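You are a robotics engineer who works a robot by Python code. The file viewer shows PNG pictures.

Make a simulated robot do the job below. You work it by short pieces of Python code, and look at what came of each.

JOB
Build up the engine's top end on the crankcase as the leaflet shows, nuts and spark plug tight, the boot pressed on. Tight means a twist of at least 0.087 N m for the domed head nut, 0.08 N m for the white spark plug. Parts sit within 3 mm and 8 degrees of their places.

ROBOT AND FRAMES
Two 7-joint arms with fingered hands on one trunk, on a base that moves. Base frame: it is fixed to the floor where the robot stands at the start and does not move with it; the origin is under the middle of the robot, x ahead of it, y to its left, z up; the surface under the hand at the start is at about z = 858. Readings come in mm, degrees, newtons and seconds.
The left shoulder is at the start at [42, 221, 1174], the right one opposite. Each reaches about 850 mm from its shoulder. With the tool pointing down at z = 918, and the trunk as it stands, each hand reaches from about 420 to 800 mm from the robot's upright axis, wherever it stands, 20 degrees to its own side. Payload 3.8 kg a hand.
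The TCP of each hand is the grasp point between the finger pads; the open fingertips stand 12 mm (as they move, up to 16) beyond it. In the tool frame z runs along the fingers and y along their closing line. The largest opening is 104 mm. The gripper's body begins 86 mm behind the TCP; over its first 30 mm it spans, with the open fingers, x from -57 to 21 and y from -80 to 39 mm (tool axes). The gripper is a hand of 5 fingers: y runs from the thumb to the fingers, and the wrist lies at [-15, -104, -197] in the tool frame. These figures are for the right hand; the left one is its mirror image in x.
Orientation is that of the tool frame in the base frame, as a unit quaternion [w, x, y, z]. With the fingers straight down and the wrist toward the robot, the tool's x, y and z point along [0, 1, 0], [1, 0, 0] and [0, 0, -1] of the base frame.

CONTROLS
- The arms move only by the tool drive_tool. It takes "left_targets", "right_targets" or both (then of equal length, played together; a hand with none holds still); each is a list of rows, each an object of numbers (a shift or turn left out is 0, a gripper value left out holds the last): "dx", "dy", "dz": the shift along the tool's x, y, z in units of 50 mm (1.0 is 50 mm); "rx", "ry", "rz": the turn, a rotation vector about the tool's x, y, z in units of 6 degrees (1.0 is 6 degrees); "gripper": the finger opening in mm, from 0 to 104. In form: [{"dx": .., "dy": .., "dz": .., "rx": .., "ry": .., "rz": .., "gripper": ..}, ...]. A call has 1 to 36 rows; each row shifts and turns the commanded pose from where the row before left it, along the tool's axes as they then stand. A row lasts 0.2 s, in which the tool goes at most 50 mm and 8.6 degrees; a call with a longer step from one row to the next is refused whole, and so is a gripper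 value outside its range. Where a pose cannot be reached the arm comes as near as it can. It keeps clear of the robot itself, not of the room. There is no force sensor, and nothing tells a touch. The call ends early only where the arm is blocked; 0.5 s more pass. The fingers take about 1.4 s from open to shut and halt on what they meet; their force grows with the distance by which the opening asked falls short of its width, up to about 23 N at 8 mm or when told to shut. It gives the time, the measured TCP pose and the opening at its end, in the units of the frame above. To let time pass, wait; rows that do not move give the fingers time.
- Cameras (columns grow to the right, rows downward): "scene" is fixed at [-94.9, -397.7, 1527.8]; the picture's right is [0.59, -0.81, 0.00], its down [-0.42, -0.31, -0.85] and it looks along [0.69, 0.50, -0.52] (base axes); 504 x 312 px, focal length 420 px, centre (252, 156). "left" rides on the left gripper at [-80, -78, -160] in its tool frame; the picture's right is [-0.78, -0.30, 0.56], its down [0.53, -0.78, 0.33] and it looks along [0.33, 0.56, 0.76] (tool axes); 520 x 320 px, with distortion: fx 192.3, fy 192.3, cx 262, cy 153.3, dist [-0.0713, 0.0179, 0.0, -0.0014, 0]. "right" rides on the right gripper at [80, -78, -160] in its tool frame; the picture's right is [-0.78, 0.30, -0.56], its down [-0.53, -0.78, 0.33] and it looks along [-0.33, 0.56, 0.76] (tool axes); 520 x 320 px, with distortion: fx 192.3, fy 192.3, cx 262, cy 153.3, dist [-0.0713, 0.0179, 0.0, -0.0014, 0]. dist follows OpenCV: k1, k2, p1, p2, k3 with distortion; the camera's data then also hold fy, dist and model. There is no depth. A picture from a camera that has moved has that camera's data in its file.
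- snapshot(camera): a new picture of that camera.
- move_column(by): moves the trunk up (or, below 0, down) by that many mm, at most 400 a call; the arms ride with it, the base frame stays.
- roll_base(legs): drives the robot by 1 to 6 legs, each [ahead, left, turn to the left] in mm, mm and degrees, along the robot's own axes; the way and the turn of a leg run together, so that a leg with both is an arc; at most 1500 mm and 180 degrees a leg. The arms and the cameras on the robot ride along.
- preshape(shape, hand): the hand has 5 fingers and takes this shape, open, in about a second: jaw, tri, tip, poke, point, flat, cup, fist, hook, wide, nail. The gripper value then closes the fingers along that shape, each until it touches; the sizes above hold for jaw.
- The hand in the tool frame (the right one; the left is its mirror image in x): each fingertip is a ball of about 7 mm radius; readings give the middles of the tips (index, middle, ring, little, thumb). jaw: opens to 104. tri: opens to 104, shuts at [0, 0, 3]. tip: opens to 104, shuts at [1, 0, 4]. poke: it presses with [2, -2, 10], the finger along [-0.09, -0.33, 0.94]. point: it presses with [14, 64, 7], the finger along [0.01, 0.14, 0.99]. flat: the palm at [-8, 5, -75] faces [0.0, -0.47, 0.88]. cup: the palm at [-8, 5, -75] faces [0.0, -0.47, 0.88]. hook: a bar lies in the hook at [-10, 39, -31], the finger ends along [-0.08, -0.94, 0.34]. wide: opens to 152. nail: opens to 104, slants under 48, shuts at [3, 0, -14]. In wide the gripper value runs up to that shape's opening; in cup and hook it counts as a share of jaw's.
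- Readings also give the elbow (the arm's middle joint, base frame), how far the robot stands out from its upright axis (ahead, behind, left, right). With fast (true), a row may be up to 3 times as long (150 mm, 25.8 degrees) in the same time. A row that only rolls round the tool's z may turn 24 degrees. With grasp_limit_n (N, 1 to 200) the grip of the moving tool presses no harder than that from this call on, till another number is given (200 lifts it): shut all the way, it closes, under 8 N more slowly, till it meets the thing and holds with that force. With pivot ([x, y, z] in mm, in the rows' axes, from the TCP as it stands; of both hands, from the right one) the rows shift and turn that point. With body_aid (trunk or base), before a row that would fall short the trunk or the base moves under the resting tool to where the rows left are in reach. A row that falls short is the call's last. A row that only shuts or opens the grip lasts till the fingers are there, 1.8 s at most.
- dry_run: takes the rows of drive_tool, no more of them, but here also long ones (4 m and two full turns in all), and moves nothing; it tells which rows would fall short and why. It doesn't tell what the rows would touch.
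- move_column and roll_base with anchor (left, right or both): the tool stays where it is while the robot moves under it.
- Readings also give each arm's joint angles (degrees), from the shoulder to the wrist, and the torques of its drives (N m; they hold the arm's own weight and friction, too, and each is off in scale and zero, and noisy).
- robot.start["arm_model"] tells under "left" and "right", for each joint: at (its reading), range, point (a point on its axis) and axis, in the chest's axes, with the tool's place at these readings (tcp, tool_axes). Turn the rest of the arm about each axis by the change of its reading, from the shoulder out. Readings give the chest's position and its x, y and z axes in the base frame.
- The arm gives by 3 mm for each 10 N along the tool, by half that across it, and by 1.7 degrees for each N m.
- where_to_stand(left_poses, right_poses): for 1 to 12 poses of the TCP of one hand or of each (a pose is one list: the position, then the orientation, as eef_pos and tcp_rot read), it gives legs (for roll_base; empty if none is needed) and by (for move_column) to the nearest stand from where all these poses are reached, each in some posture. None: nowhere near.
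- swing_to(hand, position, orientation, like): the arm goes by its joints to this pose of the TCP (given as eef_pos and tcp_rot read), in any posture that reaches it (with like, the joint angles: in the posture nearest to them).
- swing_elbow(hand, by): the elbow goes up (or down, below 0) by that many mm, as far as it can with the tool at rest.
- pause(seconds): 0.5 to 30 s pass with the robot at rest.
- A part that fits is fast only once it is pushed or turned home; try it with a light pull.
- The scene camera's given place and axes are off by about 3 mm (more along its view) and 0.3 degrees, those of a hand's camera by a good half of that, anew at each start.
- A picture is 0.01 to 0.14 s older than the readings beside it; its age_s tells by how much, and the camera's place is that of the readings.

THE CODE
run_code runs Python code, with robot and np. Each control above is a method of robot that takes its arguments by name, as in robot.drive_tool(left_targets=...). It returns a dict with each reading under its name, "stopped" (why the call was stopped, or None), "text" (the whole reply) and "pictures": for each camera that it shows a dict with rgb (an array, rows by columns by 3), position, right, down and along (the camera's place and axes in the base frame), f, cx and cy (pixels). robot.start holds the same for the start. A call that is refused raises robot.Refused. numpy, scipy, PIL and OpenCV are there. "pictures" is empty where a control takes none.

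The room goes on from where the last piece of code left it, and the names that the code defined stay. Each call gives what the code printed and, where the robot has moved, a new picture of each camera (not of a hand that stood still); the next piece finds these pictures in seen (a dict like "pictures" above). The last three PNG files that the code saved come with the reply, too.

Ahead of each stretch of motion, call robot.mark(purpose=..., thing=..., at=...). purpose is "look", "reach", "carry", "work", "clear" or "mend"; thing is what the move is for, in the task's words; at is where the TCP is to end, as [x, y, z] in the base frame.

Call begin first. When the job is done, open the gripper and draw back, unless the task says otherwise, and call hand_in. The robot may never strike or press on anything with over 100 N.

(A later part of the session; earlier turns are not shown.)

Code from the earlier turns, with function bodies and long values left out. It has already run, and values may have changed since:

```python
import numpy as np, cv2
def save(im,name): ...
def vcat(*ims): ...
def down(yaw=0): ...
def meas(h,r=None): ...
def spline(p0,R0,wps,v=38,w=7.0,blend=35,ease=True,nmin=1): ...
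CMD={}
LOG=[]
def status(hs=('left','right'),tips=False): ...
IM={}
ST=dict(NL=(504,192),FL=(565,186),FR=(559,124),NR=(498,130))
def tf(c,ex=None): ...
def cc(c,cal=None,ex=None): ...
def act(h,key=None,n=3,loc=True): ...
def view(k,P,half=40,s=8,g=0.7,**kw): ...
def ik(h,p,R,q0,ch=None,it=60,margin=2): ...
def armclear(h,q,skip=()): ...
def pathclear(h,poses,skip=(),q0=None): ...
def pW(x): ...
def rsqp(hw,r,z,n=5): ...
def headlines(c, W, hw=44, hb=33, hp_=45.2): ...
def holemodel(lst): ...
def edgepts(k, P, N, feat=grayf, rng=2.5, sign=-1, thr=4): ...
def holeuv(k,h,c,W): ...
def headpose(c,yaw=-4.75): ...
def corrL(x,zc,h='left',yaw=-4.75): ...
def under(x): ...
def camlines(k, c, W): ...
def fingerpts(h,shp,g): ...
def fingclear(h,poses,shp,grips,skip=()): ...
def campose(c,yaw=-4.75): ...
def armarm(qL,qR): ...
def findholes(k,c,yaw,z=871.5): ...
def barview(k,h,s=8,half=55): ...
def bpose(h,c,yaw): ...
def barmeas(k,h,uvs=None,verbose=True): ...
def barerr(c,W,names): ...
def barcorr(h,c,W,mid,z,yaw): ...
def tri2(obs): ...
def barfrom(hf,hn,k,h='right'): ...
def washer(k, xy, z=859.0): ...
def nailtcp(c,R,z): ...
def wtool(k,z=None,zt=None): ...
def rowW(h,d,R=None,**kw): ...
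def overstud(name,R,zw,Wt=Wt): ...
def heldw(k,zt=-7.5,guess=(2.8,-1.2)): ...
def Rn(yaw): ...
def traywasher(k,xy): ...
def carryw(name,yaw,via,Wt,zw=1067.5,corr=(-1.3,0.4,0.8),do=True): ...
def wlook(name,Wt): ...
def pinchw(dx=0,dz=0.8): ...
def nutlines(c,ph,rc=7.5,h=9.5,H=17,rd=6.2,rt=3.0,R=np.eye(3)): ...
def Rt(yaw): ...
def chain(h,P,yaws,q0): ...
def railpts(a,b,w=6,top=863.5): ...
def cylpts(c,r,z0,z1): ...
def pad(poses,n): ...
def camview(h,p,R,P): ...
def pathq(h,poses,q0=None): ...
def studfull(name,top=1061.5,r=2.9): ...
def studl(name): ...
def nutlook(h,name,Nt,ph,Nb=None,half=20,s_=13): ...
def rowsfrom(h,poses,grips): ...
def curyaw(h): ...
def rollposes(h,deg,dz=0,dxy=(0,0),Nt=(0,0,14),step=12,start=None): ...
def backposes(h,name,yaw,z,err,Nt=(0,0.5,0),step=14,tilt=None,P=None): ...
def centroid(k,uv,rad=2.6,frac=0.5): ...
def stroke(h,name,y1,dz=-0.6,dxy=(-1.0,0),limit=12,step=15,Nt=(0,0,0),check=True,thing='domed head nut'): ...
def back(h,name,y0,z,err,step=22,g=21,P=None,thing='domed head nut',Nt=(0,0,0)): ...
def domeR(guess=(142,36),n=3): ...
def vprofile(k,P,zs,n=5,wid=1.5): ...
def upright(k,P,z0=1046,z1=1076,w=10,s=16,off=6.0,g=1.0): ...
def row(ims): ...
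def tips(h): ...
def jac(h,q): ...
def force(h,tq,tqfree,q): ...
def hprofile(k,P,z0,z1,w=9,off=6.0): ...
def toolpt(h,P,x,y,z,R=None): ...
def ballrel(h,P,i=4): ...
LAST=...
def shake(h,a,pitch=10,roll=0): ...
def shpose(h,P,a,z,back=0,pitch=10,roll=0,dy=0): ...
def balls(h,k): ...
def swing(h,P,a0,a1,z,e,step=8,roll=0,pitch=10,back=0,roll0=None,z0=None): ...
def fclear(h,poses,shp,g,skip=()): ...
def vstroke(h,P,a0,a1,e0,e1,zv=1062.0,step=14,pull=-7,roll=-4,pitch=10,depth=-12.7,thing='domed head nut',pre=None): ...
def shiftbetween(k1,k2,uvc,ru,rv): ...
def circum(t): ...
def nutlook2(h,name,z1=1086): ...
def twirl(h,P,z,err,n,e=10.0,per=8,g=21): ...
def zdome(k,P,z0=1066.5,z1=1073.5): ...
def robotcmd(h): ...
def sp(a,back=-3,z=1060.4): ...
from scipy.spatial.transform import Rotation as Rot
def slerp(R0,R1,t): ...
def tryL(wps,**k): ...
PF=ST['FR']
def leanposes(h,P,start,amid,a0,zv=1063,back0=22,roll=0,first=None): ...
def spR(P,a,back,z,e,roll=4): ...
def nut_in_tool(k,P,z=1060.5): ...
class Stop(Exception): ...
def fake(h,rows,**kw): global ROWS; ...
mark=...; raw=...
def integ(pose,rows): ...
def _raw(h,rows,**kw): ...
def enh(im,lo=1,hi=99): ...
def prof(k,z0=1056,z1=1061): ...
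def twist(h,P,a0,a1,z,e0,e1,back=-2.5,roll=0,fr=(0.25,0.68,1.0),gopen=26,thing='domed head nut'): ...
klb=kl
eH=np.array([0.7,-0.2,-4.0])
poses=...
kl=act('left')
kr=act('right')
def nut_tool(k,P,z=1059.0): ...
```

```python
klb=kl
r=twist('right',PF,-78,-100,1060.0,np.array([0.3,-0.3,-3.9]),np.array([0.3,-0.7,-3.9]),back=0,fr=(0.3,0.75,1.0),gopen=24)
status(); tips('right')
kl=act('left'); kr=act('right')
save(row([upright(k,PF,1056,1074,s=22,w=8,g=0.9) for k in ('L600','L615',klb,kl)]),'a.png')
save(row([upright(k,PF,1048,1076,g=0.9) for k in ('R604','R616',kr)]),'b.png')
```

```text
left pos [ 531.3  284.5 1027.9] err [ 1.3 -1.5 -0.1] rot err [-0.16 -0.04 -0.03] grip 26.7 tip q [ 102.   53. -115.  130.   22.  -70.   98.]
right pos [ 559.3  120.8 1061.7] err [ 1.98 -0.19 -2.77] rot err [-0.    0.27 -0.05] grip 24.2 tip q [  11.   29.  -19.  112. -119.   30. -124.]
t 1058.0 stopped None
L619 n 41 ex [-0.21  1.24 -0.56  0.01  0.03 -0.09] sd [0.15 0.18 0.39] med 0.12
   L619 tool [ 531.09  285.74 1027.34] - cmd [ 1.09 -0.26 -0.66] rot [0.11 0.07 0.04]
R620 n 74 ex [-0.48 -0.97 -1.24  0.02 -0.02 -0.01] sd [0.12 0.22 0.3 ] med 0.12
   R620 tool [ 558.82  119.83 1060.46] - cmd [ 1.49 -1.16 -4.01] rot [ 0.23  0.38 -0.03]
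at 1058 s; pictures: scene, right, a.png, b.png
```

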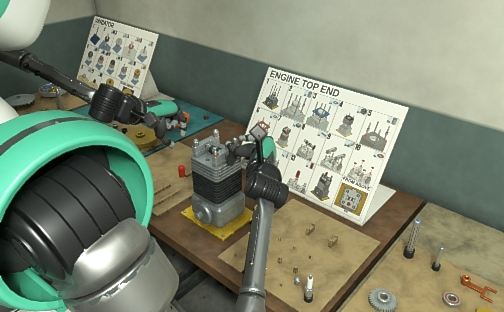

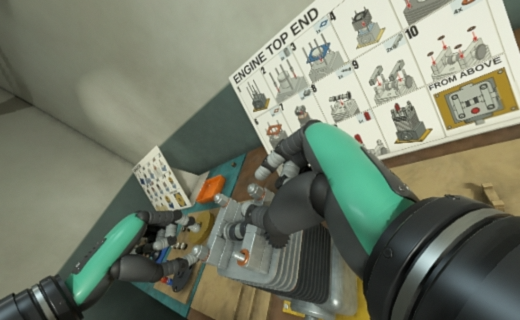

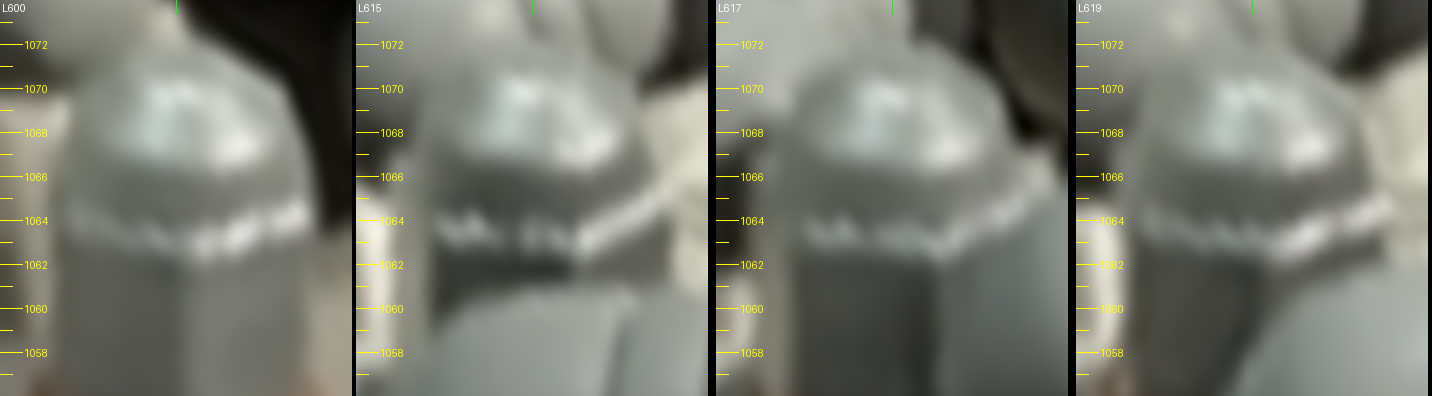

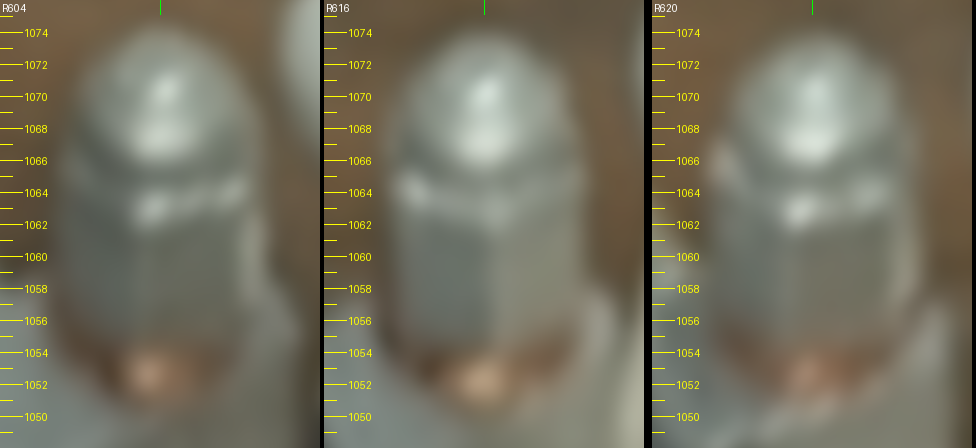

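```python
klb=kl
e_=np.array([1.0,-0.9,-3.9])
poses=[spR(PF,a,0,1060.0,e_,0) for a in (-104,-110)]
rows=[{'gripper':0.}]+rowsfrom('right',poses,[0,0])
mark('work','domed head nut',poses[-1][0]+e_)
r=raw('right',rows,fast=True,grasp_limit_n=200)
L1=dict(LAST)
r2=raw('right',[{'gripper':24.},{'gripper':24.}],fast=True)
print(L1['right_fingertips'][0],L1['right_fingertips'][4],L1['right_eef_pos'],L1['right_gripper_width'],L1['right_joint torques'],L1['time_s'], list(r['pictures'].keys()))
print(LAST['right_fingertips'][0],LAST['right_fingertips'][4],LAST['right_eef_pos'],LAST['right_joint torques'],LAST['time_s'])
kl=act('left'); kr=act('right')
save(row([upright(k,PF,1056,1074,s=22,w=8,g=0.9) for k in ('L600','L603',klb,kl)]),'a.png')
save(row([upright(k,PF,1048,1076,g=0.9) for k in ('R604','R616',kr)]),'b.png')
```

```text
[2.1, 1.3, 1.7] [-0.8, -4.3, -0.5] [555.3, 110.9, 1061.3] 3.0 [8.76, -1.49, -0.99, 8.66, 0.9, -1.27, -0.14] 1059.9 []
[0.1, 19.2, 3.8] [0.0, -21.2, 2.5] [556.3, 120.8, 1060.1] [7.48, 0.86, 3.26, 6.88, 0.09, -1.18, -0.11] 1061.1
L621 n 44 ex [-0.14  1.42  0.92  0.01 -0.06 -0.06] sd [0.15 0.18 0.39] med 0.11
   L621 tool [ 530.56  285.52 1028.02] - cmd [ 0.56 -0.48  0.02] rot [0.15 0.09 0.07]
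R622 n 79 ex [-0.09 -0.95 -0.04 -0.06 -0.05  0.01] sd [0.13 0.24 0.31] med 0.11
   R622 tool [ 556.21  119.85 1060.06] - cmd [ 0.13 -1.49 -4.41] rot [ 0.18  0.07 -0.1 ]
at 1061 s; pictures: scene, right, a.png, b.png
```

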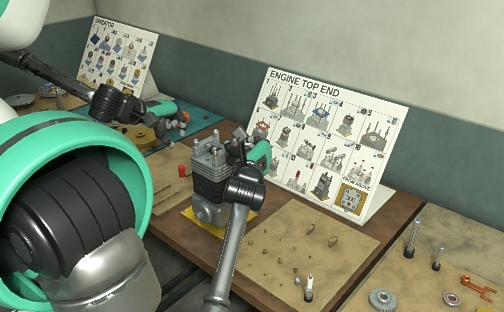

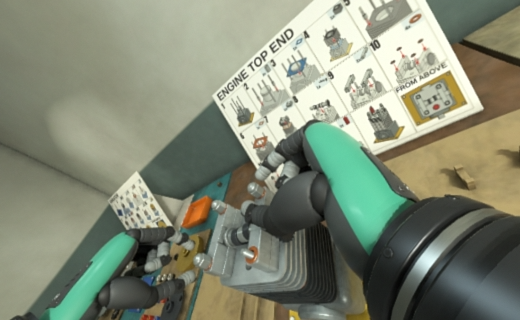

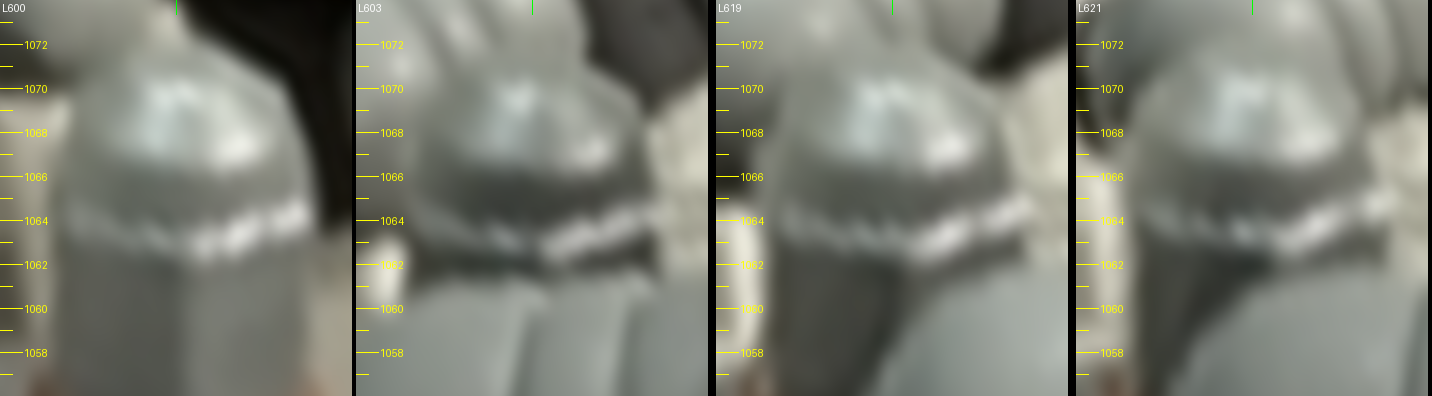

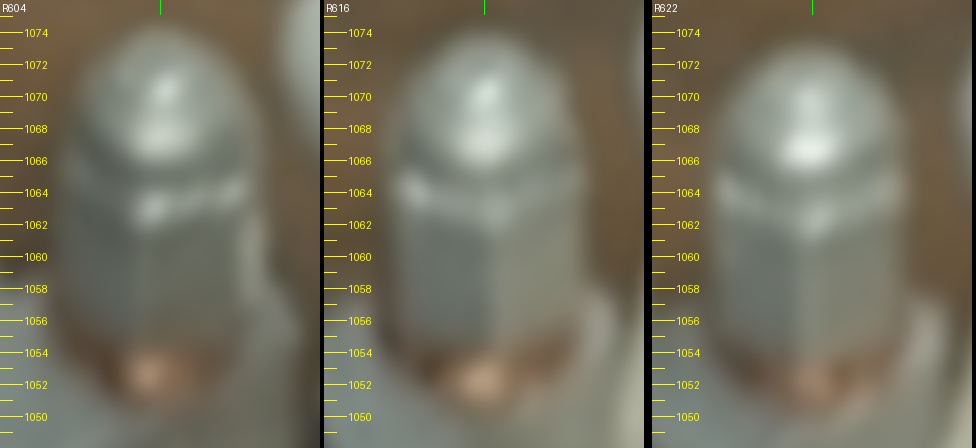

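```python
print(len(LOG), type(IM), [k for k in cc('R567').keys()])
last=None
for L in LOG:
    t=L['time_s']
    if t<640 or t>930: continue
    p=np.array(L['left_eef_pos']); 
    d=min(np.hypot(*(p[:2]-ST[n][:2])) for n in ('FL','NL'))
    if d>20 or p[2]>1075: continue
    f=L['left_fingertips']
    if L['left_shape']!='tip': continue
    R_=Rot.from_quat(np.roll(L['left_tcp_rot'],-1)).as_matrix()
    n='FL' if p[0]>530 else 'NL'
    nt=R_.T@(np.array([*ST[n][:2],1060.])-p)
    a=np.degrees(np.arctan2(-R_[1,2],-R_[0,2]))
    print(t,n,'a',round(a),'pit',round(np.degrees(np.arcsin(-R_[2,2]))),'nut',np.round(nt,1),'w',L['left_gripper_width'],f[0],f[4],(L['stopped'] or '')[:18])
```

```text
362 <class 'dict'> ['position', 'right', 'down', 'along', 'f', 'cx', 'cy', 'fy', 'dist', 'model', 'age_s', 'rgb', 'cam', 'tcp', 'R', 'cmd', 'tips', 'ex', 'R0']
at 1061 s; pictures: none, as the robot has not moved
```

```python
print([round(L['time_s']) for L in LOG[::12]])
print(LOG[-30].keys())
for i,L in enumerate(LOG):
    if L.get('left_shape')=='tip' and L['time_s']>640 and i%10==0: print(i,L['time_s'],L['left_eef_pos'],L['left_shape'])
```

```text
[1, 22, 43, 65, 95, 141, 170, 188, 212, 241, 256, 272, 287, 305, 320, 340, 359, 375, 390, 403, 422, 443, 465, 499, 554, 579, 604, 632, 836, 1028, 1060]
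dict_keys(['stopped', 'text', 'time_s', 'left_eef_pos', 'left_tcp_rot', 'left_gripper_width', 'left_shape', 'left_fingertips', 'left_joint angles', 'left_joint torques', 'left_elbow', 'right_eef_pos', 'right_tcp_rot', 'right_gripper_width', 'right_shape', 'right_fingertips', 'right_joint angles', 'right_joint torques', 'right_elbow', "left joints allow a turn about the tool's z of", "right joints allow a turn about the tool's z of", 'trunk travel left (down, up)', 'robot x, y, heading', 'stands out', 'chest position', 'chest axes'])
340 932.1 [530.8, 283.7, 1027.7] tip
350 1033.7 [531.2, 285.4, 1028.3] tip
360 1059.9 [530.3, 282.4, 1028.7] tip
at 1061 s; pictures: none, as the robot has not moved
```

```python
keys=sorted([k for k in IM if k[0] in 'LR' and k[1:].isdigit() and 470<=int(k[1:])<=572],key=lambda k:int(k[1:]))
for k in keys:
    c=cc(k); p,R_=tf(c)
    if k[0]=='L':
        n='FL' if p[0]>530 else 'NL'
        nt=R_.T@(np.array([*ST[n][:2],1060.])-p)
        a=np.degrees(np.arctan2(-R_[1,2],-R_[0,2])); f=np.array(c['tips'])
        print(k,n,'a',round(a),'pit',round(np.degrees(np.arcsin(np.clip(-R_[2,2],-1,1)))),'yaw',round(np.degrees(np.arctan2(R_[1,1],R_[0,1]))),'nut',np.round(nt,1),f[0],f[1],f[4])
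    else: print(k,np.round(p))
```

```text
L470 FL a -152 pit 87 yaw 35 nut [-0.7  4.8 13. ] [-8.7 -4.2  1.3] [ 9.1 -0.1  0.3] [ 2.  -2.3  0.8]
R471 [ 526.   29. 1026.]
L472 FL a -113 pit 87 yaw 72 nut [-1.9  0.7  3.8] [-9.4 18.1  3.8] [ 8.7 17.8  3.6] [  0.  -18.2   3.4]
R473 [ 529.   29. 1024.]
R474 [ 527.   28. 1025.]
L475 FL a -138 pit 87 yaw 50 nut [3.4 5.3 7.8] [-7.9 -1.3  1.5] [11.  -9.  -3.1] [-0.8 -0.7 -0.1]
R476 [ 528.   27. 1025.]
R477 [ 528.   29. 1025.]
R478 [ 528.   29. 1025.]
R479 [ 528.   29. 1025.]
R480 [ 528.   29. 1025.]
L481 FL a -147 pit 87 yaw 32 nut [-0.8 -0.2  5.5] [-1.8 17.   4.8] [  9.1  -4.2 -46.8] [  0.5 -18.3   2.2]
R482 [ 528.   29. 1025.]
L483 FL a 134 pit 87 yaw -45 nut [ 5.5 -1.8  5.4] [-3.5  2.9  1.8] [  8.1  -2.1 -58.5] [-3.9 -4.   0.8]
R484 [ 527.   28. 1025.]
L485 FL a 136 pit 87 yaw -45 nut [-1.5 -0.6  5. ] [-0.3 18.8  3.8] [  7.7  -2.8 -47.8] [  0.4 -19.7   3.6]
R486 [ 528.   29. 1025.]
R487 [ 528.   30. 1024.]
R488 [ 528.   30. 1024.]
R489 [ 528.   30. 1024.]
L490 FL a 136 pit 87 yaw -45 nut [-6.  -4.2  4.7] [-0.3 18.8  3.8] [  7.7  -2.8 -47.8] [  0.4 -19.7   3.6]
L491 FL a 138 pit 87 yaw -45 nut [ -6.  -28.8   4.5] [-0.3 18.8  3.8] [  7.7  -2.8 -47.8] [  3.4 -21.2   3. ]
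R492 [ 529.   30. 1024.]
R493 [ 529.   29. 1024.]
L494 FL a 137 pit 87 yaw -45 nut [ -2.9 -41.3   2.3] [-0.3 18.8  3.8] [  7.7  -2.8 -47.8] [  0.7 -19.1   2.9]
R495 [ 529.   29. 1024.]
L496 FL a 122 pit 87 yaw -68 nut [-0.7 -3.   4.4] [-0.3 18.8  3.8] [  7.7  -2.8 -47.8] [  0.7 -19.1   2.9]
L497 FL a 124 pit 87 yaw -68 nut [  2.5 -24.3   5.3] [-0.3 18.8  3.8] [  7.7  -2.8 -47.8] [ -0.2 -33.4   4.6]
R498 [ 528.   30. 1025.]
L499 FL a 119 pit 87 yaw -68 nut [  1.6 -29.6   4. ] [-3.6 -7.3 -1.2] [  7.9  -4.  -51. ] [ -5.3 -16.2   2.9]
R500 [ 528.   29. 1025.]
L501 FL a -178 pit 87 yaw 7 nut [0.1 0.  5.9] [-0.4 17.9  4.2] [  8.2  -2.4 -47. ] [  0.1 -18.6   2.9]
R502 [ 527.   28. 1025.]
R503 [ 527.   28. 1025.]
R504 [ 527.   28. 1025.]
R505 [ 529.   29. 1025.]
R506 [ 528.   29. 1024.]
R507 [ 528.   29. 1024.]
R508 [ 528.   29. 1024.]
L509 FL a 49 pit 87 yaw -143 nut [ 0.3 -2.1  4.6] [-0.2 18.7  4. ] [  9.2  -4.5 -48.7] [ -0.2 -20.3   2.5]
L510 FL a 107 pit 10 yaw 17 nut [ 0.2  1.2 34.8] [-0.2 18.7  4. ] [  9.2  -4.5 -48.7] [ -0.2 -20.3   2.5]
R511 [ 528.   29. 1025.]
R512 [ 527.   29. 1024.]
R513 [ 527.   29. 1024.]
R514 [ 527.   29. 1024.]
L515 FL a 105 pit 10 yaw 15 nut [ 1.3 -0.2  2.9] [-0.2 18.7  4. ] [  9.2  -4.5 -48.7] [ -0.2 -20.3   2.5]
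R516 [ 528.   29. 1025.]
R517 [ 528.   29. 1024.]
L518 FL a 52 pit 10 yaw -38 nut [ 0.7 -0.6  5.8] [-0.8 19.4  3.9] [  9.8  -4.3 -47.7] [  0.3 -19.9   3.4]
R519 [ 528.   29. 1025.]
R520 [ 527.   30. 1025.]
L521 FL a 111 pit 10 yaw 22 nut [ 1.  -3.5 13.2] [ 0.  19.1  4.3] [  9.7  -3.9 -47.4] [  0.1 -19.3   2.9]
R522 [ 528.   29. 1025.]
R523 [ 528.   29. 1025.]
R524 [ 528.   29. 1025.]
R525 [ 528.   29. 1025.]
L526 FL a 108 pit 10 yaw 18 nut [-0.4 -1.3 -9.2] [ 0.  19.1  4.3] [  9.7  -3.9 -47.4] [  0.3 -20.    2.8]
L527 FL a 108 pit 10 yaw 18 nut [ -0.7   0.2 -10.9] [-1.2  3.   2.6] [  9.4  -2.8 -53.2] [-0.1 -5.9  2.3]
R528 [ 530.   28. 1025.]
R529 [ 528.   28. 1026.]
L530 FL a 52 pit 10 yaw -38 nut [ 0.4 -1.9 -7.4] [-0.1 18.5  4.3] [  8.   -4.8 -48.8] [ -0.1 -19.8   2.8]
R531 [ 528.   29. 1025.]
L532 FL a 52 pit 10 yaw -37 nut [ 2.3 -0.3 -3.7] [-0.6 20.2  4.4] [  8.4  -3.7 -46.9] [ -0.5 -20.8   2.4]
R533 [ 529.   29. 1024.]
L534 FL a 52 pit 10 yaw -37 nut [  1.7 -10.   19. ] [-0.6 20.2  4.4] [  8.4  -3.7 -46.9] [ -0.5 -20.8   2.4]
R535 [ 528.   29. 1025.]
R536 [ 528.   29. 1025.]
R537 [ 528.   29. 1025.]
R538 [ 528.   29. 1025.]
L539 FL a 62 pit 10 yaw -27 nut [ 0.2 -0.1  2.2] [-1.2 14.   2.5] [  8.8  -3.6 -49.6] [ -0.3 -14.3   1.8]
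R540 [ 528.   29. 1025.]
L541 FL a 35 pit 10 yaw -54 nut [-0.9 -1.4  0.7] [-0.2 21.2  4.5] [  9.3  -4.3 -48.1] [ -0.2 -21.9   3.5]
R542 [ 529.   29. 1024.]
L543 FL a -18 pit 90 yaw -20 nut [-132.    10.8 -125.6] [-7.6 54.1  4.3] [ 9.5 56.5  4.5] [  0.3 -59.    2.4]
R544 [ 528.   29. 1025.]
L545 FL a -14 pit 90 yaw -19 nut [-135.     8.6 -179.9] [-7.5 16.8  2.5] [ 9.4 17.   3.7] [ -0.3 -18.4   2.7]
L546 FL a -47 pit 90 yaw -19 nut [-133.1    9.6 -189.6] [-7.3 16.7  4. ] [ 9.4 17.   3.7] [ -0.3 -18.4   2.7]
L547 NL a -108 pit 90 yaw -37 nut [-1.4 -1.4 19.1] [-8.9  6.6  5.5] [8.9 7.7 4.3] [  1.8 -10.7   3.6]
R548 [ 528.   29. 1025.]
L549 NL a -101 pit 90 yaw -37 nut [ 1.   1.  17.7] [-8.9  6.6  5.5] [8.9 7.7 4.3] [  1.8 -10.7   3.6]
R550 [ 528.   29. 1025.]
R551 [ 530.   30. 1025.]
L552 NL a 134 pit 90 yaw -137 nut [-1.1 -1.6  9.8] [-8.6 17.9  3.4] [ 9.4 17.3  3.2] [ -0.4 -17.8   2.7]
R553 [ 528.   29. 1025.]
L554 NL a 124 pit 90 yaw -137 nut [-1.8  0.3  5.8] [-8.2 16.7  3.8] [ 8.4 17.5  3.8] [ -0.6 -18.6   2.7]
R555 [ 528.   30. 1025.]
L556 NL a 125 pit 90 yaw -137 nut [-0.  -1.1  5.5] [-9.1 14.7  4.2] [ 8.5 14.7  4.3] [  0.3 -14.9   2.9]
R557 [ 528.   29. 1025.]
R558 [ 528.   29. 1025.]
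R559 [ 528.   29. 1025.]
R560 [ 529.   30. 1024.]
R561 [ 528.   30. 1024.]
R562 [ 528.   30. 1024.]
L563 NL a 140 pit 10 yaw 50 nut [ 0.6 -0.7 29.5] [ 0.1 19.5  4.1] [  9.6  -4.  -47.6] [ -0.1 -19.5   3.6]
R564 [ 528.   29. 1024.]
L565 NL a 128 pit 10 yaw 38 nut [ 2.6  1.2 -8.3] [ 0.1 19.5  4.1] [  9.6  -4.  -47.6] [ -0.1 -19.5   3.6]
L566 NL a 76 pit 10 yaw -14 nut [ 0.7  0.2 -2.6] [ 1.1 20.5  3.6] [  8.2  -3.6 -48.3] [  0.1 -20.4   3.3]
R567 [ 528.   29. 1025.]
L568 NL a 80 pit 10 yaw -10 nut [1.3 0.7 1.4] [ 0.5 17.7  4.1] [  7.6  -3.8 -47.3] [  0.4 -17.8   3.2]
R569 [ 528.   29. 1024.]
R570 [ 525.   29. 1026.]
L571 NL a 59 pit 10 yaw -31 nut [12.1  4.5 -7.7] [-1.1  4.9  3. ] [  9.   -3.8 -49. ] [ 3.9 -7.2  1.2]
R572 [ 528.   29. 1025.]
at 1061 s; pictures: none, as the robot has not moved
```

```python
ksF=['R473','R474','R477','R479','R482','R486','R489','R493','R495','R500','R503','R505','R508','R511','R514','R517','R520','R522','R525','R529','R531','R533','R535','R538','R540','R542','R544','R572']
ims=[upright(k,ST['FL'],1052,1074,s=11,w=9,g=0.9) for k in ksF]
save(vcat([row(ims[i:i+7]) for i in range(0,28,7)]),'a.png')
ksN=['R553','R555','R557','R558','R559','R560','R561','R562','R564','R567','R569','R572']
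ims=[upright(k,ST['NL'],1052,1074,s=12,w=9,g=0.9) for k in ksN]
save(vcat([row(ims[i:i+6]) for i in range(0,12,6)]),'b.png')
```

```text
Traceback (most recent call last):
  File "code514", line 3, in <module>
    save(vcat([row(ims[i:i+7]) for i in range(0,28,7)]),'a.png')
         ~~~~^^^^^^^^^^^^^^^^^^^^^^^^^^^^^^^^^^^^^^^^^^
AttributeError: 'list' object has no attribute 'shape'
at 1061 s; pictures: none, as the robot has not moved
```

```python
def grid(ims,n):
    rs=[np.asarray(row(ims[i:i+n])) for i in range(0,len(ims),n)]
    W=max(r_.shape[1] for r_ in rs)
    return np.vstack([np.pad(r_,((0,4),(0,W-r_.shape[1]),(0,0))) for r_ in rs])
save(grid(ims,7),'a.png')
ksN=['R553','R555','R557','R558','R559','R560','R561','R562','R564','R567','R569','R572']
ims2=[upright(k,ST['NL'],1052,1074,s=12,w=9,g=0.9) for k in ksN]
save(grid(ims2,6),'b.png')
```

```text
at 1061 s; pictures: a.png, b.png
```

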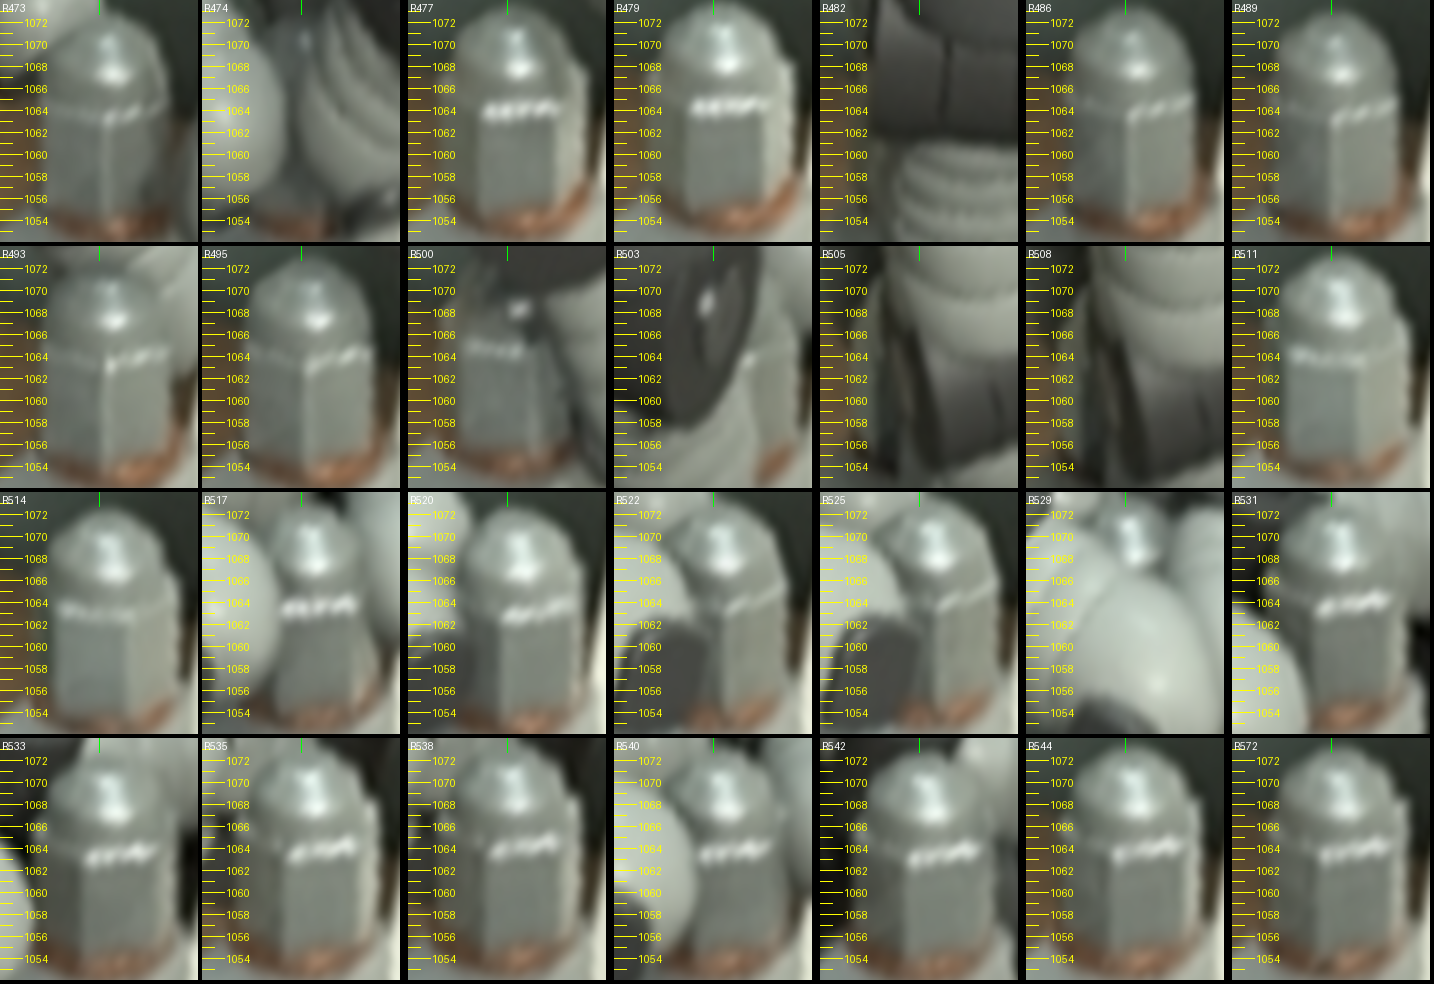

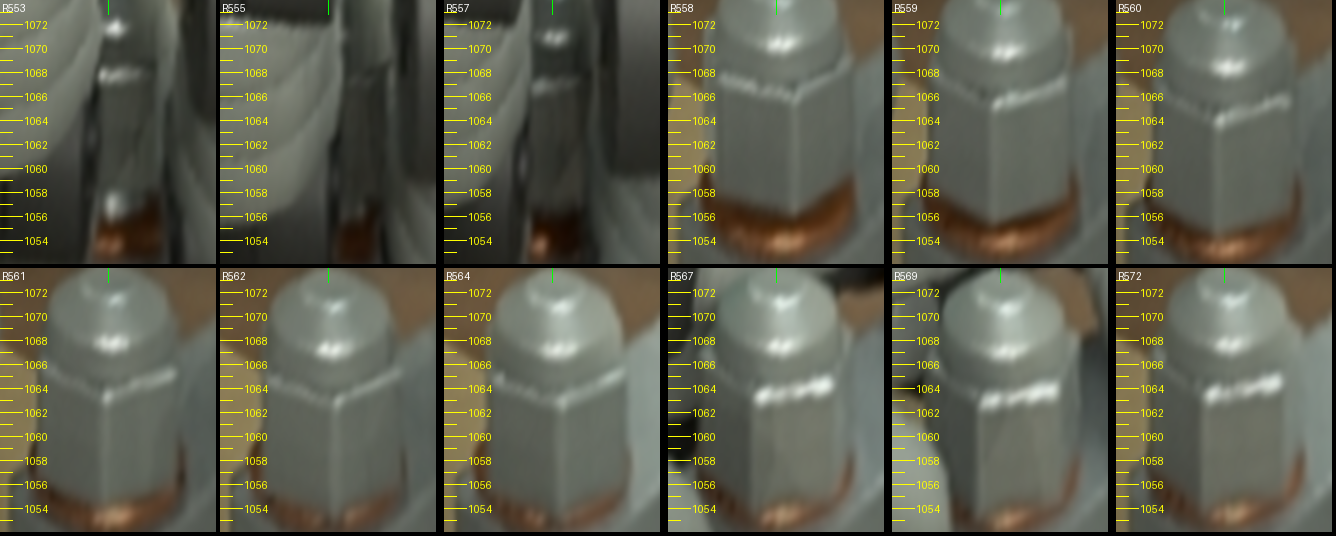

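```python
eH=np.array([0.2,-0.4,-4.0])
poses=[spR(PF,-104,0,1060.0,np.array([0.2,-1.0,-4.1]),0),spR(PF,-92,-0.2,1060.0,np.array([0.2,-0.6,-4.0]),0),spR(PF,-82,-0.3,1060.0,eH,0),spR(PF,-79,-0.3,1060.0,eH,0)]
mark('mend','domed head nut',poses[-1][0]+eH)
r=raw('right',rowsfrom('right',poses,[24,22,20,18]),fast=True)
kl=act('left'); kr=act('right')
def nut_tool(k,P,z=1060.0):
    p,R_=tf(cc(k)); return np.round(R_.T@(np.array([*P[:2],z])-p),1)
print(nut_tool(kr,PF),LAST['right_fingertips'][0],LAST['right_fingertips'][4],LAST['right_joint angles'])
pp=[spR(PF,a,0,1060.0,eH,0) for a in (-86,-99,-113,-124)]
d=robot.dry_run(right_targets=rowsfrom('right',[spR(PF,a,0,1060.0,eH,0) for a in np.linspace(-79,-124,7)[1:]],[18]*6)); print(d['text'][:400])
save(row([upright(k,PF,1050,1074,s=22,w=8,g=0.9) for k in ('L600','L613',kl)]),'a.png')
```

```text
L623 n 42 ex [ 0.02  1.36  0.59  0.04 -0.1  -0.03] sd [0.15 0.17 0.39] med 0.13
   L623 tool [ 530.92  285.66 1027.49] - cmd [ 0.92 -0.34 -0.51] rot [0.17 0.05 0.09]
R624 n 58 ex [ 0.07 -0.92 -1.15 -0.11  0.02 -0.01] sd [0.12 0.23 0.23] med 0.13
   R624 tool [ 558.87  119.88 1060.85] - cmd [ 0.32 -1.11 -3.67] rot [-0.06  0.57 -0.06]
[-0.2  0.   3.8] [1.0, 16.9, 4.0] [0.3, -17.3, 3.1] [23.6, 29.9, -21.3, 95.1, -79.9, 47.3, -158.1]
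every row is in reach
right fingertips at the last pose, as now bent (base frame): [[572.0, 115.0, 1061.0], [526.0, 83.0, 1061.0], [517.0, 75.0, 1047.0], [512.0, 69.0, 1037.0], [544.0, 132.0, 1061.0]]
at 1062 s; pictures: scene, right, a.png
```

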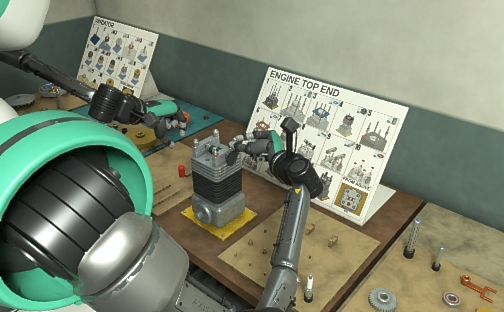

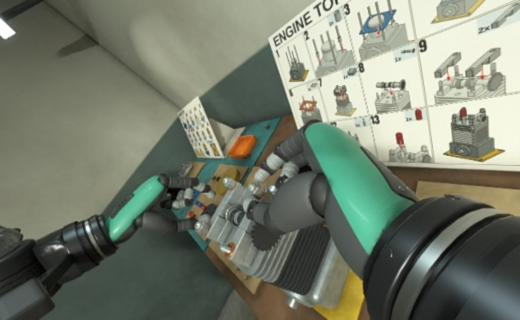

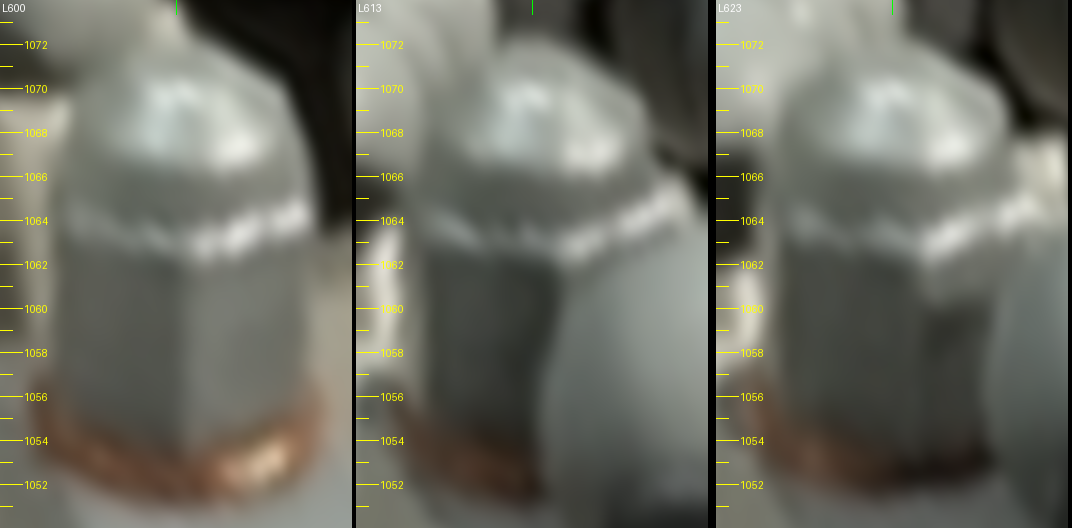

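```python
klb=kl
r=twist('right',PF,-79,-124,1060.0,np.array([0.3,-1.0,-3.7]),np.array([0.2,-1.2,-4.1]),back=-0.6,fr=(0.18,0.48,0.78,1.0),gopen=24)
status(); tips('right')
kl=act('left'); kr=act('right')
c=cc(kr)['position']; print('dir',np.degrees(np.arctan2(c[1]-PF[1],c[0]-PF[0])), nut_tool(kr,PF))
save(row([upright(k,PF,1056,1074,s=22,w=8,g=0.9) for k in ('L600','L603',klb,kl)]),'a.png')
save(row([upright(k,PF,1048,1076,g=0.9) for k in ('R604','R622',kr)]),'b.png')
```

```text
STOPPED stopped in row 6 (right hand): the arm was blocked; the commanded pose is now the measured one
resynced
left pos [ 530.5  285.1 1027.9] err [ 0.5 -0.9 -0.1] rot err [-0.16 -0.04 -0.03] grip 26.7 tip q [ 102.   53. -115.  130.   22.  -70.   98.]
right pos [ 552.5  114.1 1061.9] err [0. 0. 0.] rot err [0. 0. 0.] grip 2.6 tip q [  78.   54. -108.  124.  -27.  -56. -168.]
t 1065.8 stopped stopped in row 6 (right hand): the arm was blocked; the commanded pose is now the measured one
L625 n 44 ex [ 0.13  1.75  0.04  0.07 -0.05 -0.09] sd [0.16 0.19 0.39] med 0.11
   L625 tool [ 530.63  286.85 1027.94] - cmd [ 0.63  0.85 -0.06] rot [0.09 0.09 0.11]
R626 n 77 ex [ 0.93  0.65 -1.48  0.01  0.   -0.01] sd [0.15 0.27 0.34] med 0.09
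   R626 tool [ 553.43  114.75 1060.42] - cmd [ 0.93  0.65 -1.48] rot [ 0.09 -0.03 -0.06]
dir -150.22402274891328 [ 1.3 -0.9  9.8]
at 1066 s; pictures: scene, right, a.png, b.png
```

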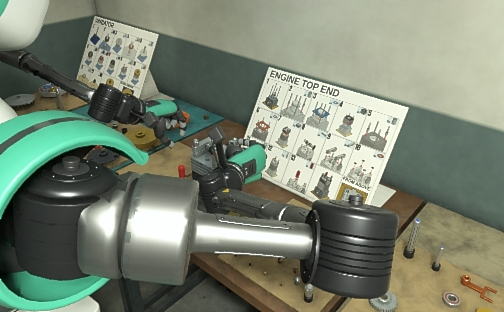

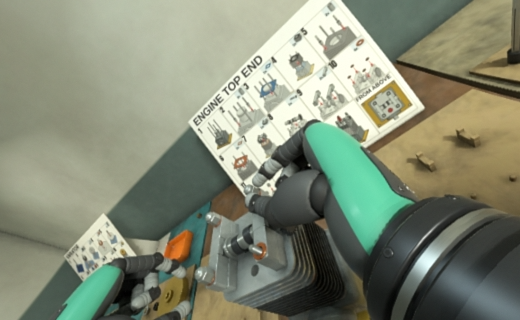

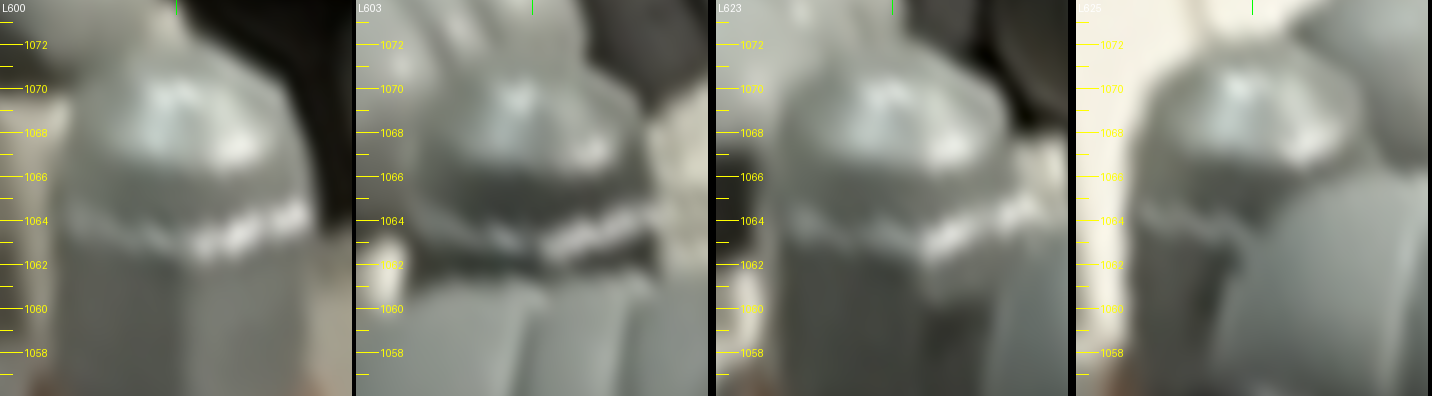

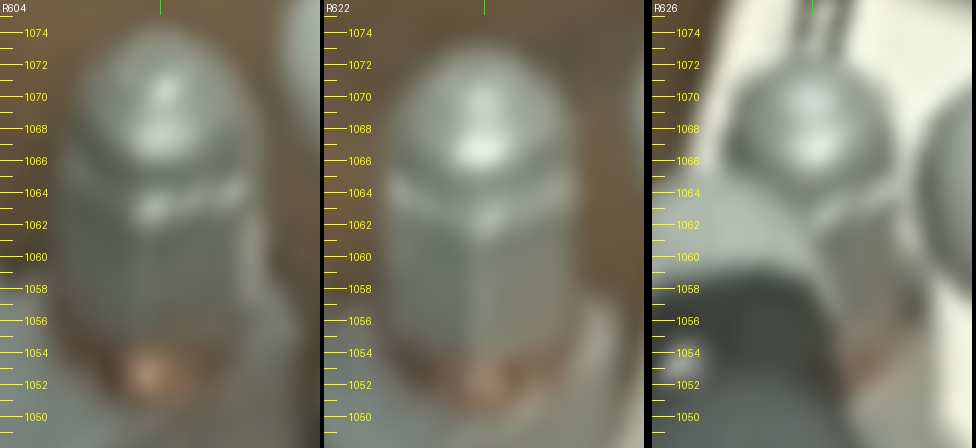

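```python
mark('mend','domed head nut',meas('right')[0])
r=raw('right',[{'gripper':26.},{'gripper':26.}])
status(); tips('right')
kl=act('left'); kr=act('right')
c=cc(kr)['position']; print('dir',np.degrees(np.arctan2(c[1]-PF[1],c[0]-PF[0])), nut_tool(kr,PF))
save(row([upright(k,PF,1050,1074,s=22,w=8,g=0.9) for k in ('L600',klb,kl)]),'a.png')
save(row([upright(k,PF,1048,1076,g=0.9) for k in ('R604','R622',kr)]),'b.png')
print(robotcmd('right')[0])
```

```text
left pos [ 531.2  285.1 1028.2] err [ 1.2 -0.9  0.2] rot err [-0.16 -0.04 -0.03] grip 26.2 tip q [ 102.   53. -115.  130.   22.  -70.   98.]
right pos [ 555.5  114.7 1061. ] err [ 3.   0.6 -0.9] rot err [ 0.13  0.07 -0.16] grip 26.3 tip q [  78.   54. -108.  124.  -27.  -56. -168.]
t 1066.9 stopped None
L627 n 44 ex [-0.08  1.12 -0.55  0.03 -0.02 -0.08] sd [0.15 0.18 0.39] med 0.10
   L627 tool [ 531.12  286.22 1027.65] - cmd [ 1.12  0.22 -0.35] rot [0.1  0.11 0.05]
R628 n 76 ex [-0.99  0.03 -0.43  0.04 -0.04 -0.03] sd [0.15 0.27 0.33] med 0.09
   R628 tool [ 554.51  114.73 1060.57] - cmd [ 2.01  0.63 -1.33] rot [ 0.12 -0.1  -0.11]
dir -150.09780952320642 [ 1.  -1.9  9.3]
[ 554.78  114.54 1061.74]
at 1067 s; pictures: scene, right, a.png, b.png
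```

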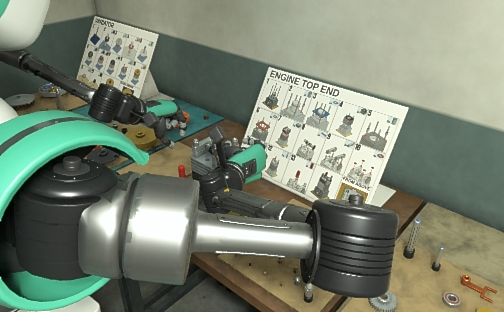

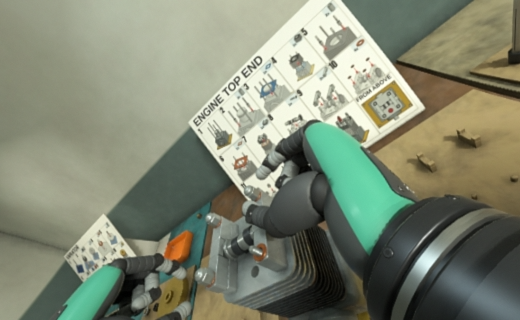

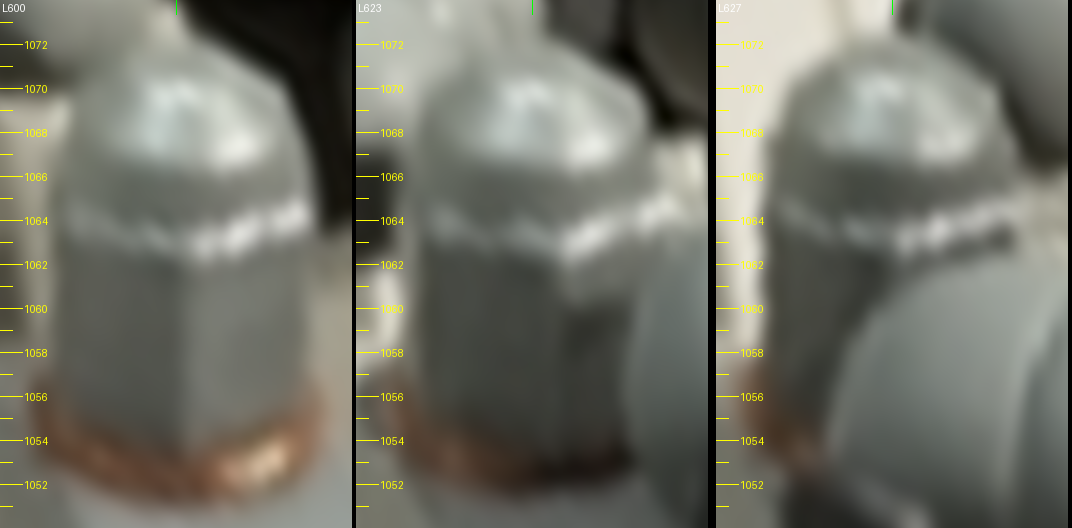

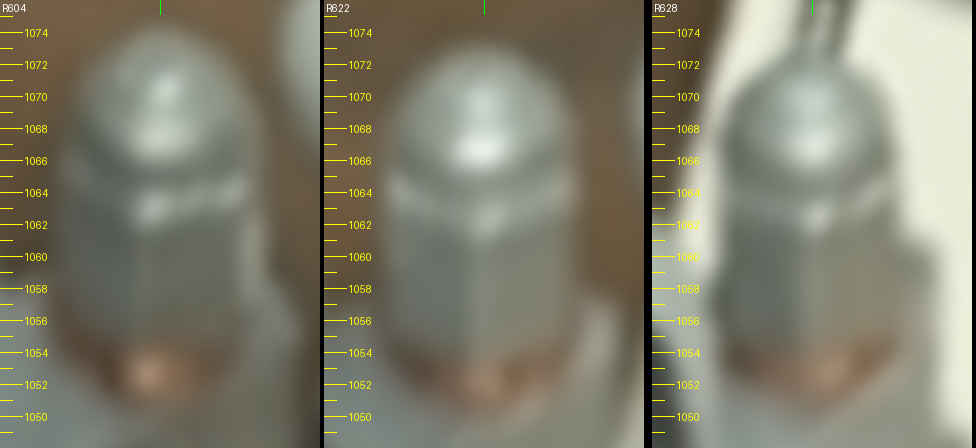

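```python
CMD['right']=robotcmd('right')
p0,R0=CMD['right']
N3=np.array([450.,-119])
qL=np.array(LAST['left_joint angles'])
def test(wps,h='right',g=24,v=36,w=8.0,show=True,shp='tip',blend=30):
    poses=spline(*CMD[h],wps,v=v,w=w,blend=blend)
    rows=rowsfrom(h,poses,[g]*len(poses))
    # merge rows pairwise for the dry run when too long
    if len(poses)>36:
        idx=np.unique(np.linspace(0,len(poses)-1,36).round().astype(int))
        rows=rowsfrom(h,[poses[i] for i in idx],[g]*len(idx))
    d=robot.dry_run(**{h+'_targets':rows}); print(len(poses),d['text'][:330].split('\n')[0])
    qs=pathq(h,poses)
    if show:
        for q in qs[::4]+[qs[-1]]: print('     ',np.round(q))
    return poses,qs
hov=(np.array([*N3,925.]),down(-210))
for am,pm_ in [(-110,45),(-90,40),(-75,40)]:
    wps=[shpose('right',PF,(am-124)/2,1078,40,18,0),shpose('right',PF,am,1075,65,pm_,0),(np.array([525,20,1085.]),down(-30)),(np.array([480,-70,1040.]),down(-120)),(np.array([*N3,985.]),down(-200)),hov]
    print(am,pm_); test(wps)
```

```text
-110 45
35 right hand would fall short: row 4, 5, 6, 7, 8, 9, 10, 11, 18, 19, 20, 21, 22, 23, 24, 25, 26, 27, 28, 29, 30, 31, 32, 33, 34, 35 (row 4: joint 3, 7 at its end (1 is at the shoulder); short by 10.0 mm and 7.0 degrees; another posture of the arm reaches the last pose; with body_aid the robot looks for a place from which the rows 
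      [  88.   57. -115.  126.  -24.  -52. -169.]
      [ 136.   45. -145.  128.    1.  -34. -170.]
      [ 168.  -13. -145.  137.   55.  -32. -170.]
      [ 168.  -21. -145.  137.   75.  -32. -170.]
      [ 152.    3. -145.  128.   89.  -55. -170.]
      [  97.   40.  -99.  104.   86. -113. -170.]
      [ 104.   39. -111.   90.  104. -113. -170.]
      [ 100.   45. -110.   85.  115. -108. -149.]
      [  95.   53. -110.   83.  123.  -96. -130.]
      [  91.   53. -111.   81.  124.  -90. -128.]
-90 40
38 right hand would fall short: row 6, 7, 8, 9, 10, 11, 12, 13, 14, 15, 16, 17, 18, 19, 20, 21, 22, 23, 24, 25, 26, 27, 28, 29, 30, 31, 32, 33, 34, 35, 36 (row 6: joint 3, 7 at its end (1 is at the shoulder); short by 4.0 mm and 4.0 degrees; another posture of the arm reaches the last pose; with body_aid the robot looks for a place
      [  81.   57. -109.  124.  -27.  -50. -170.]
      [ 130.   56. -145.  119.  -18.  -10. -170.]
      [ 141.   48. -144.  119. -107.   27.  -78.]
      [ 145.   29. -142.  118.  -98.   55.  -70.]
      [ 142.   19. -143.  112.  -85.   71.  -52.]
      [ 137.   17. -145.  104.  -72.   81.  -33.]
      [ 131.   20. -145.   96.  -61.   90.  -15.]
      [ 125.   26. -145.   88.  -50.   94.    5.]
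      [ 120.   35. -145.   84.  -42.   91.   25.]
      [ 113.   42. -145.   82.  -36.   80.   40.]
      [ 112.   42. -145.   81.  -35.   79.   41.]
-75 40
40 every row is in reach
      [  80.   57. -109.  124.  -27.  -50. -169.]
      [ 103.   65. -118.  114.  -30.   -0. -169.]
      [ 127.   53. -134.  105.  -46.   21. -154.]
      [ 144.   39. -144.  117.  -97.   38.  -84.]
      [ 145.   21. -144.  115.  -91.   62.  -64.]
      [ 141.   16. -145.  109.  -78.   75.  -44.]
      [ 134.   18. -145.  101.  -67.   86.  -25.]
      [ 128.   22. -145.   92.  -56.   93.   -6.]
      [ 122.   30. -145.   86.  -46.   94.   14.]
      [ 118.   40. -145.   84.  -38.   87.   34.]
      [ 112.   42. -145.   81.  -35.   79.   41.]
at 1067 s; pictures: scene
```

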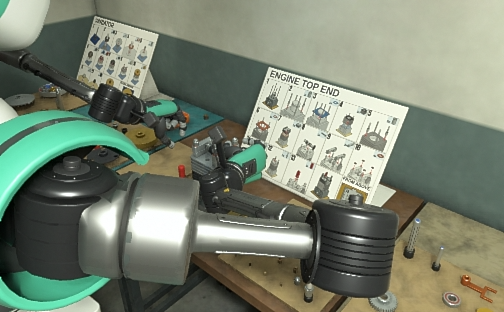

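```python
wps=[shpose('right',PF,-100,1074,40,16,0),shpose('right',PF,-76,1072,65,40,0),(np.array([530,20,1085.]),down(-25)),(np.array([480,-70,1040.]),down(-120)),(np.array([*N3,985.]),down(-200)),(np.array([*N3,915.]),down(-210))]
poses,qs=test(wps,w=8.4)
print(pathclear('right',poses)[0])
fc=fclear('right',poses,'tip',26); print([ (round(x[0]),x[1]) for x in fc])
print([armarm(qL,q) for q in qs[::3]])
print([ (round(x[0]),x[1]) for x in fclear('right',[(np.array([*N3,z]),down(-210)) for z in (915,900,871)],'tri',20)], fclear('right',[(np.array([*N3,915.]),down(-210))],'tri',104))
q,e=ik('right',np.array([*N3,871.]),down(-210),qs[-1]); print(np.round(q),armclear('right',q)[:3])
```

```text
39 every row is in reach
      [  80.   57. -109.  124.  -28.  -49. -168.]
      [ 100.   65. -115.  113.  -34.    1. -166.]
      [ 132.   50. -140.  107.  -50.   18. -147.]
      [ 143.   38. -143.  117.  -99.   43.  -83.]
      [ 143.   22. -143.  115.  -92.   65.  -61.]
      [ 139.   18. -144.  108.  -78.   78.  -40.]
      [ 133.   19. -145.   99.  -65.   88.  -21.]
      [ 126.   24. -145.   90.  -53.   94.   -1.]
      [ 121.   33. -145.   85.  -44.   93.   21.]
      [ 116.   41. -145.   83.  -37.   83.   39.]
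      [ 110.   41. -145.   80.  -35.   78.   40.]
(62.6, 'body', 'camshaft', 0, 0.0)
[(6, 'camshaft'), (11, 'camshaft'), (19, 'camshaft'), (28, 'camshaft'), (38, 'camshaft'), (46, 'camshaft'), (54, 'camshaft'), (59, 'camshaft'), (60, 'camshaft'), (61, 'camshaft'), (62, 'camshaft'), (64, 'camshaft'), (67, 'camshaft'), (70, 'camshaft'), (74, 'camshaft'), (78, 'camshaft'), (81, 'camshaft'), (85, 'camshaft'), (88, 'camshaft'), (92, 'camshaft'), (96, 'camshaft'), (100, 'camshaft'), (106, 'camshaft'), (112, 'camshaft'), (118, 'camshaft'), (123, 'plug'), (114, 'plug'), (106, 'plug'), (98, 'plug'), (90, 'plug'), (83, 'plug'), (76, 'plug'), (68, 'plug'), (56, 'plug'), (46, 'plug'), (38, 'plug'), (31, 'plug'), (29, 'plug'), (29, 'plug')]
[125, 155, 166, 176, 148, 119, 117, 119, 141, 180, 224, 247, 263]
[(21, 'plug'), (21, 'plug'), (21, 'plug')] [(51.5, 'plug', [8.0, 59.0, 4.0])]
[ 103.   39. -144.   76.  -35.   75.   38.] [(25.4, 'body', 'plug'), (74.1, 'j7', 'plug'), (111.6, 'camera', 'plug')]
at 1067 s; pictures: scene
```

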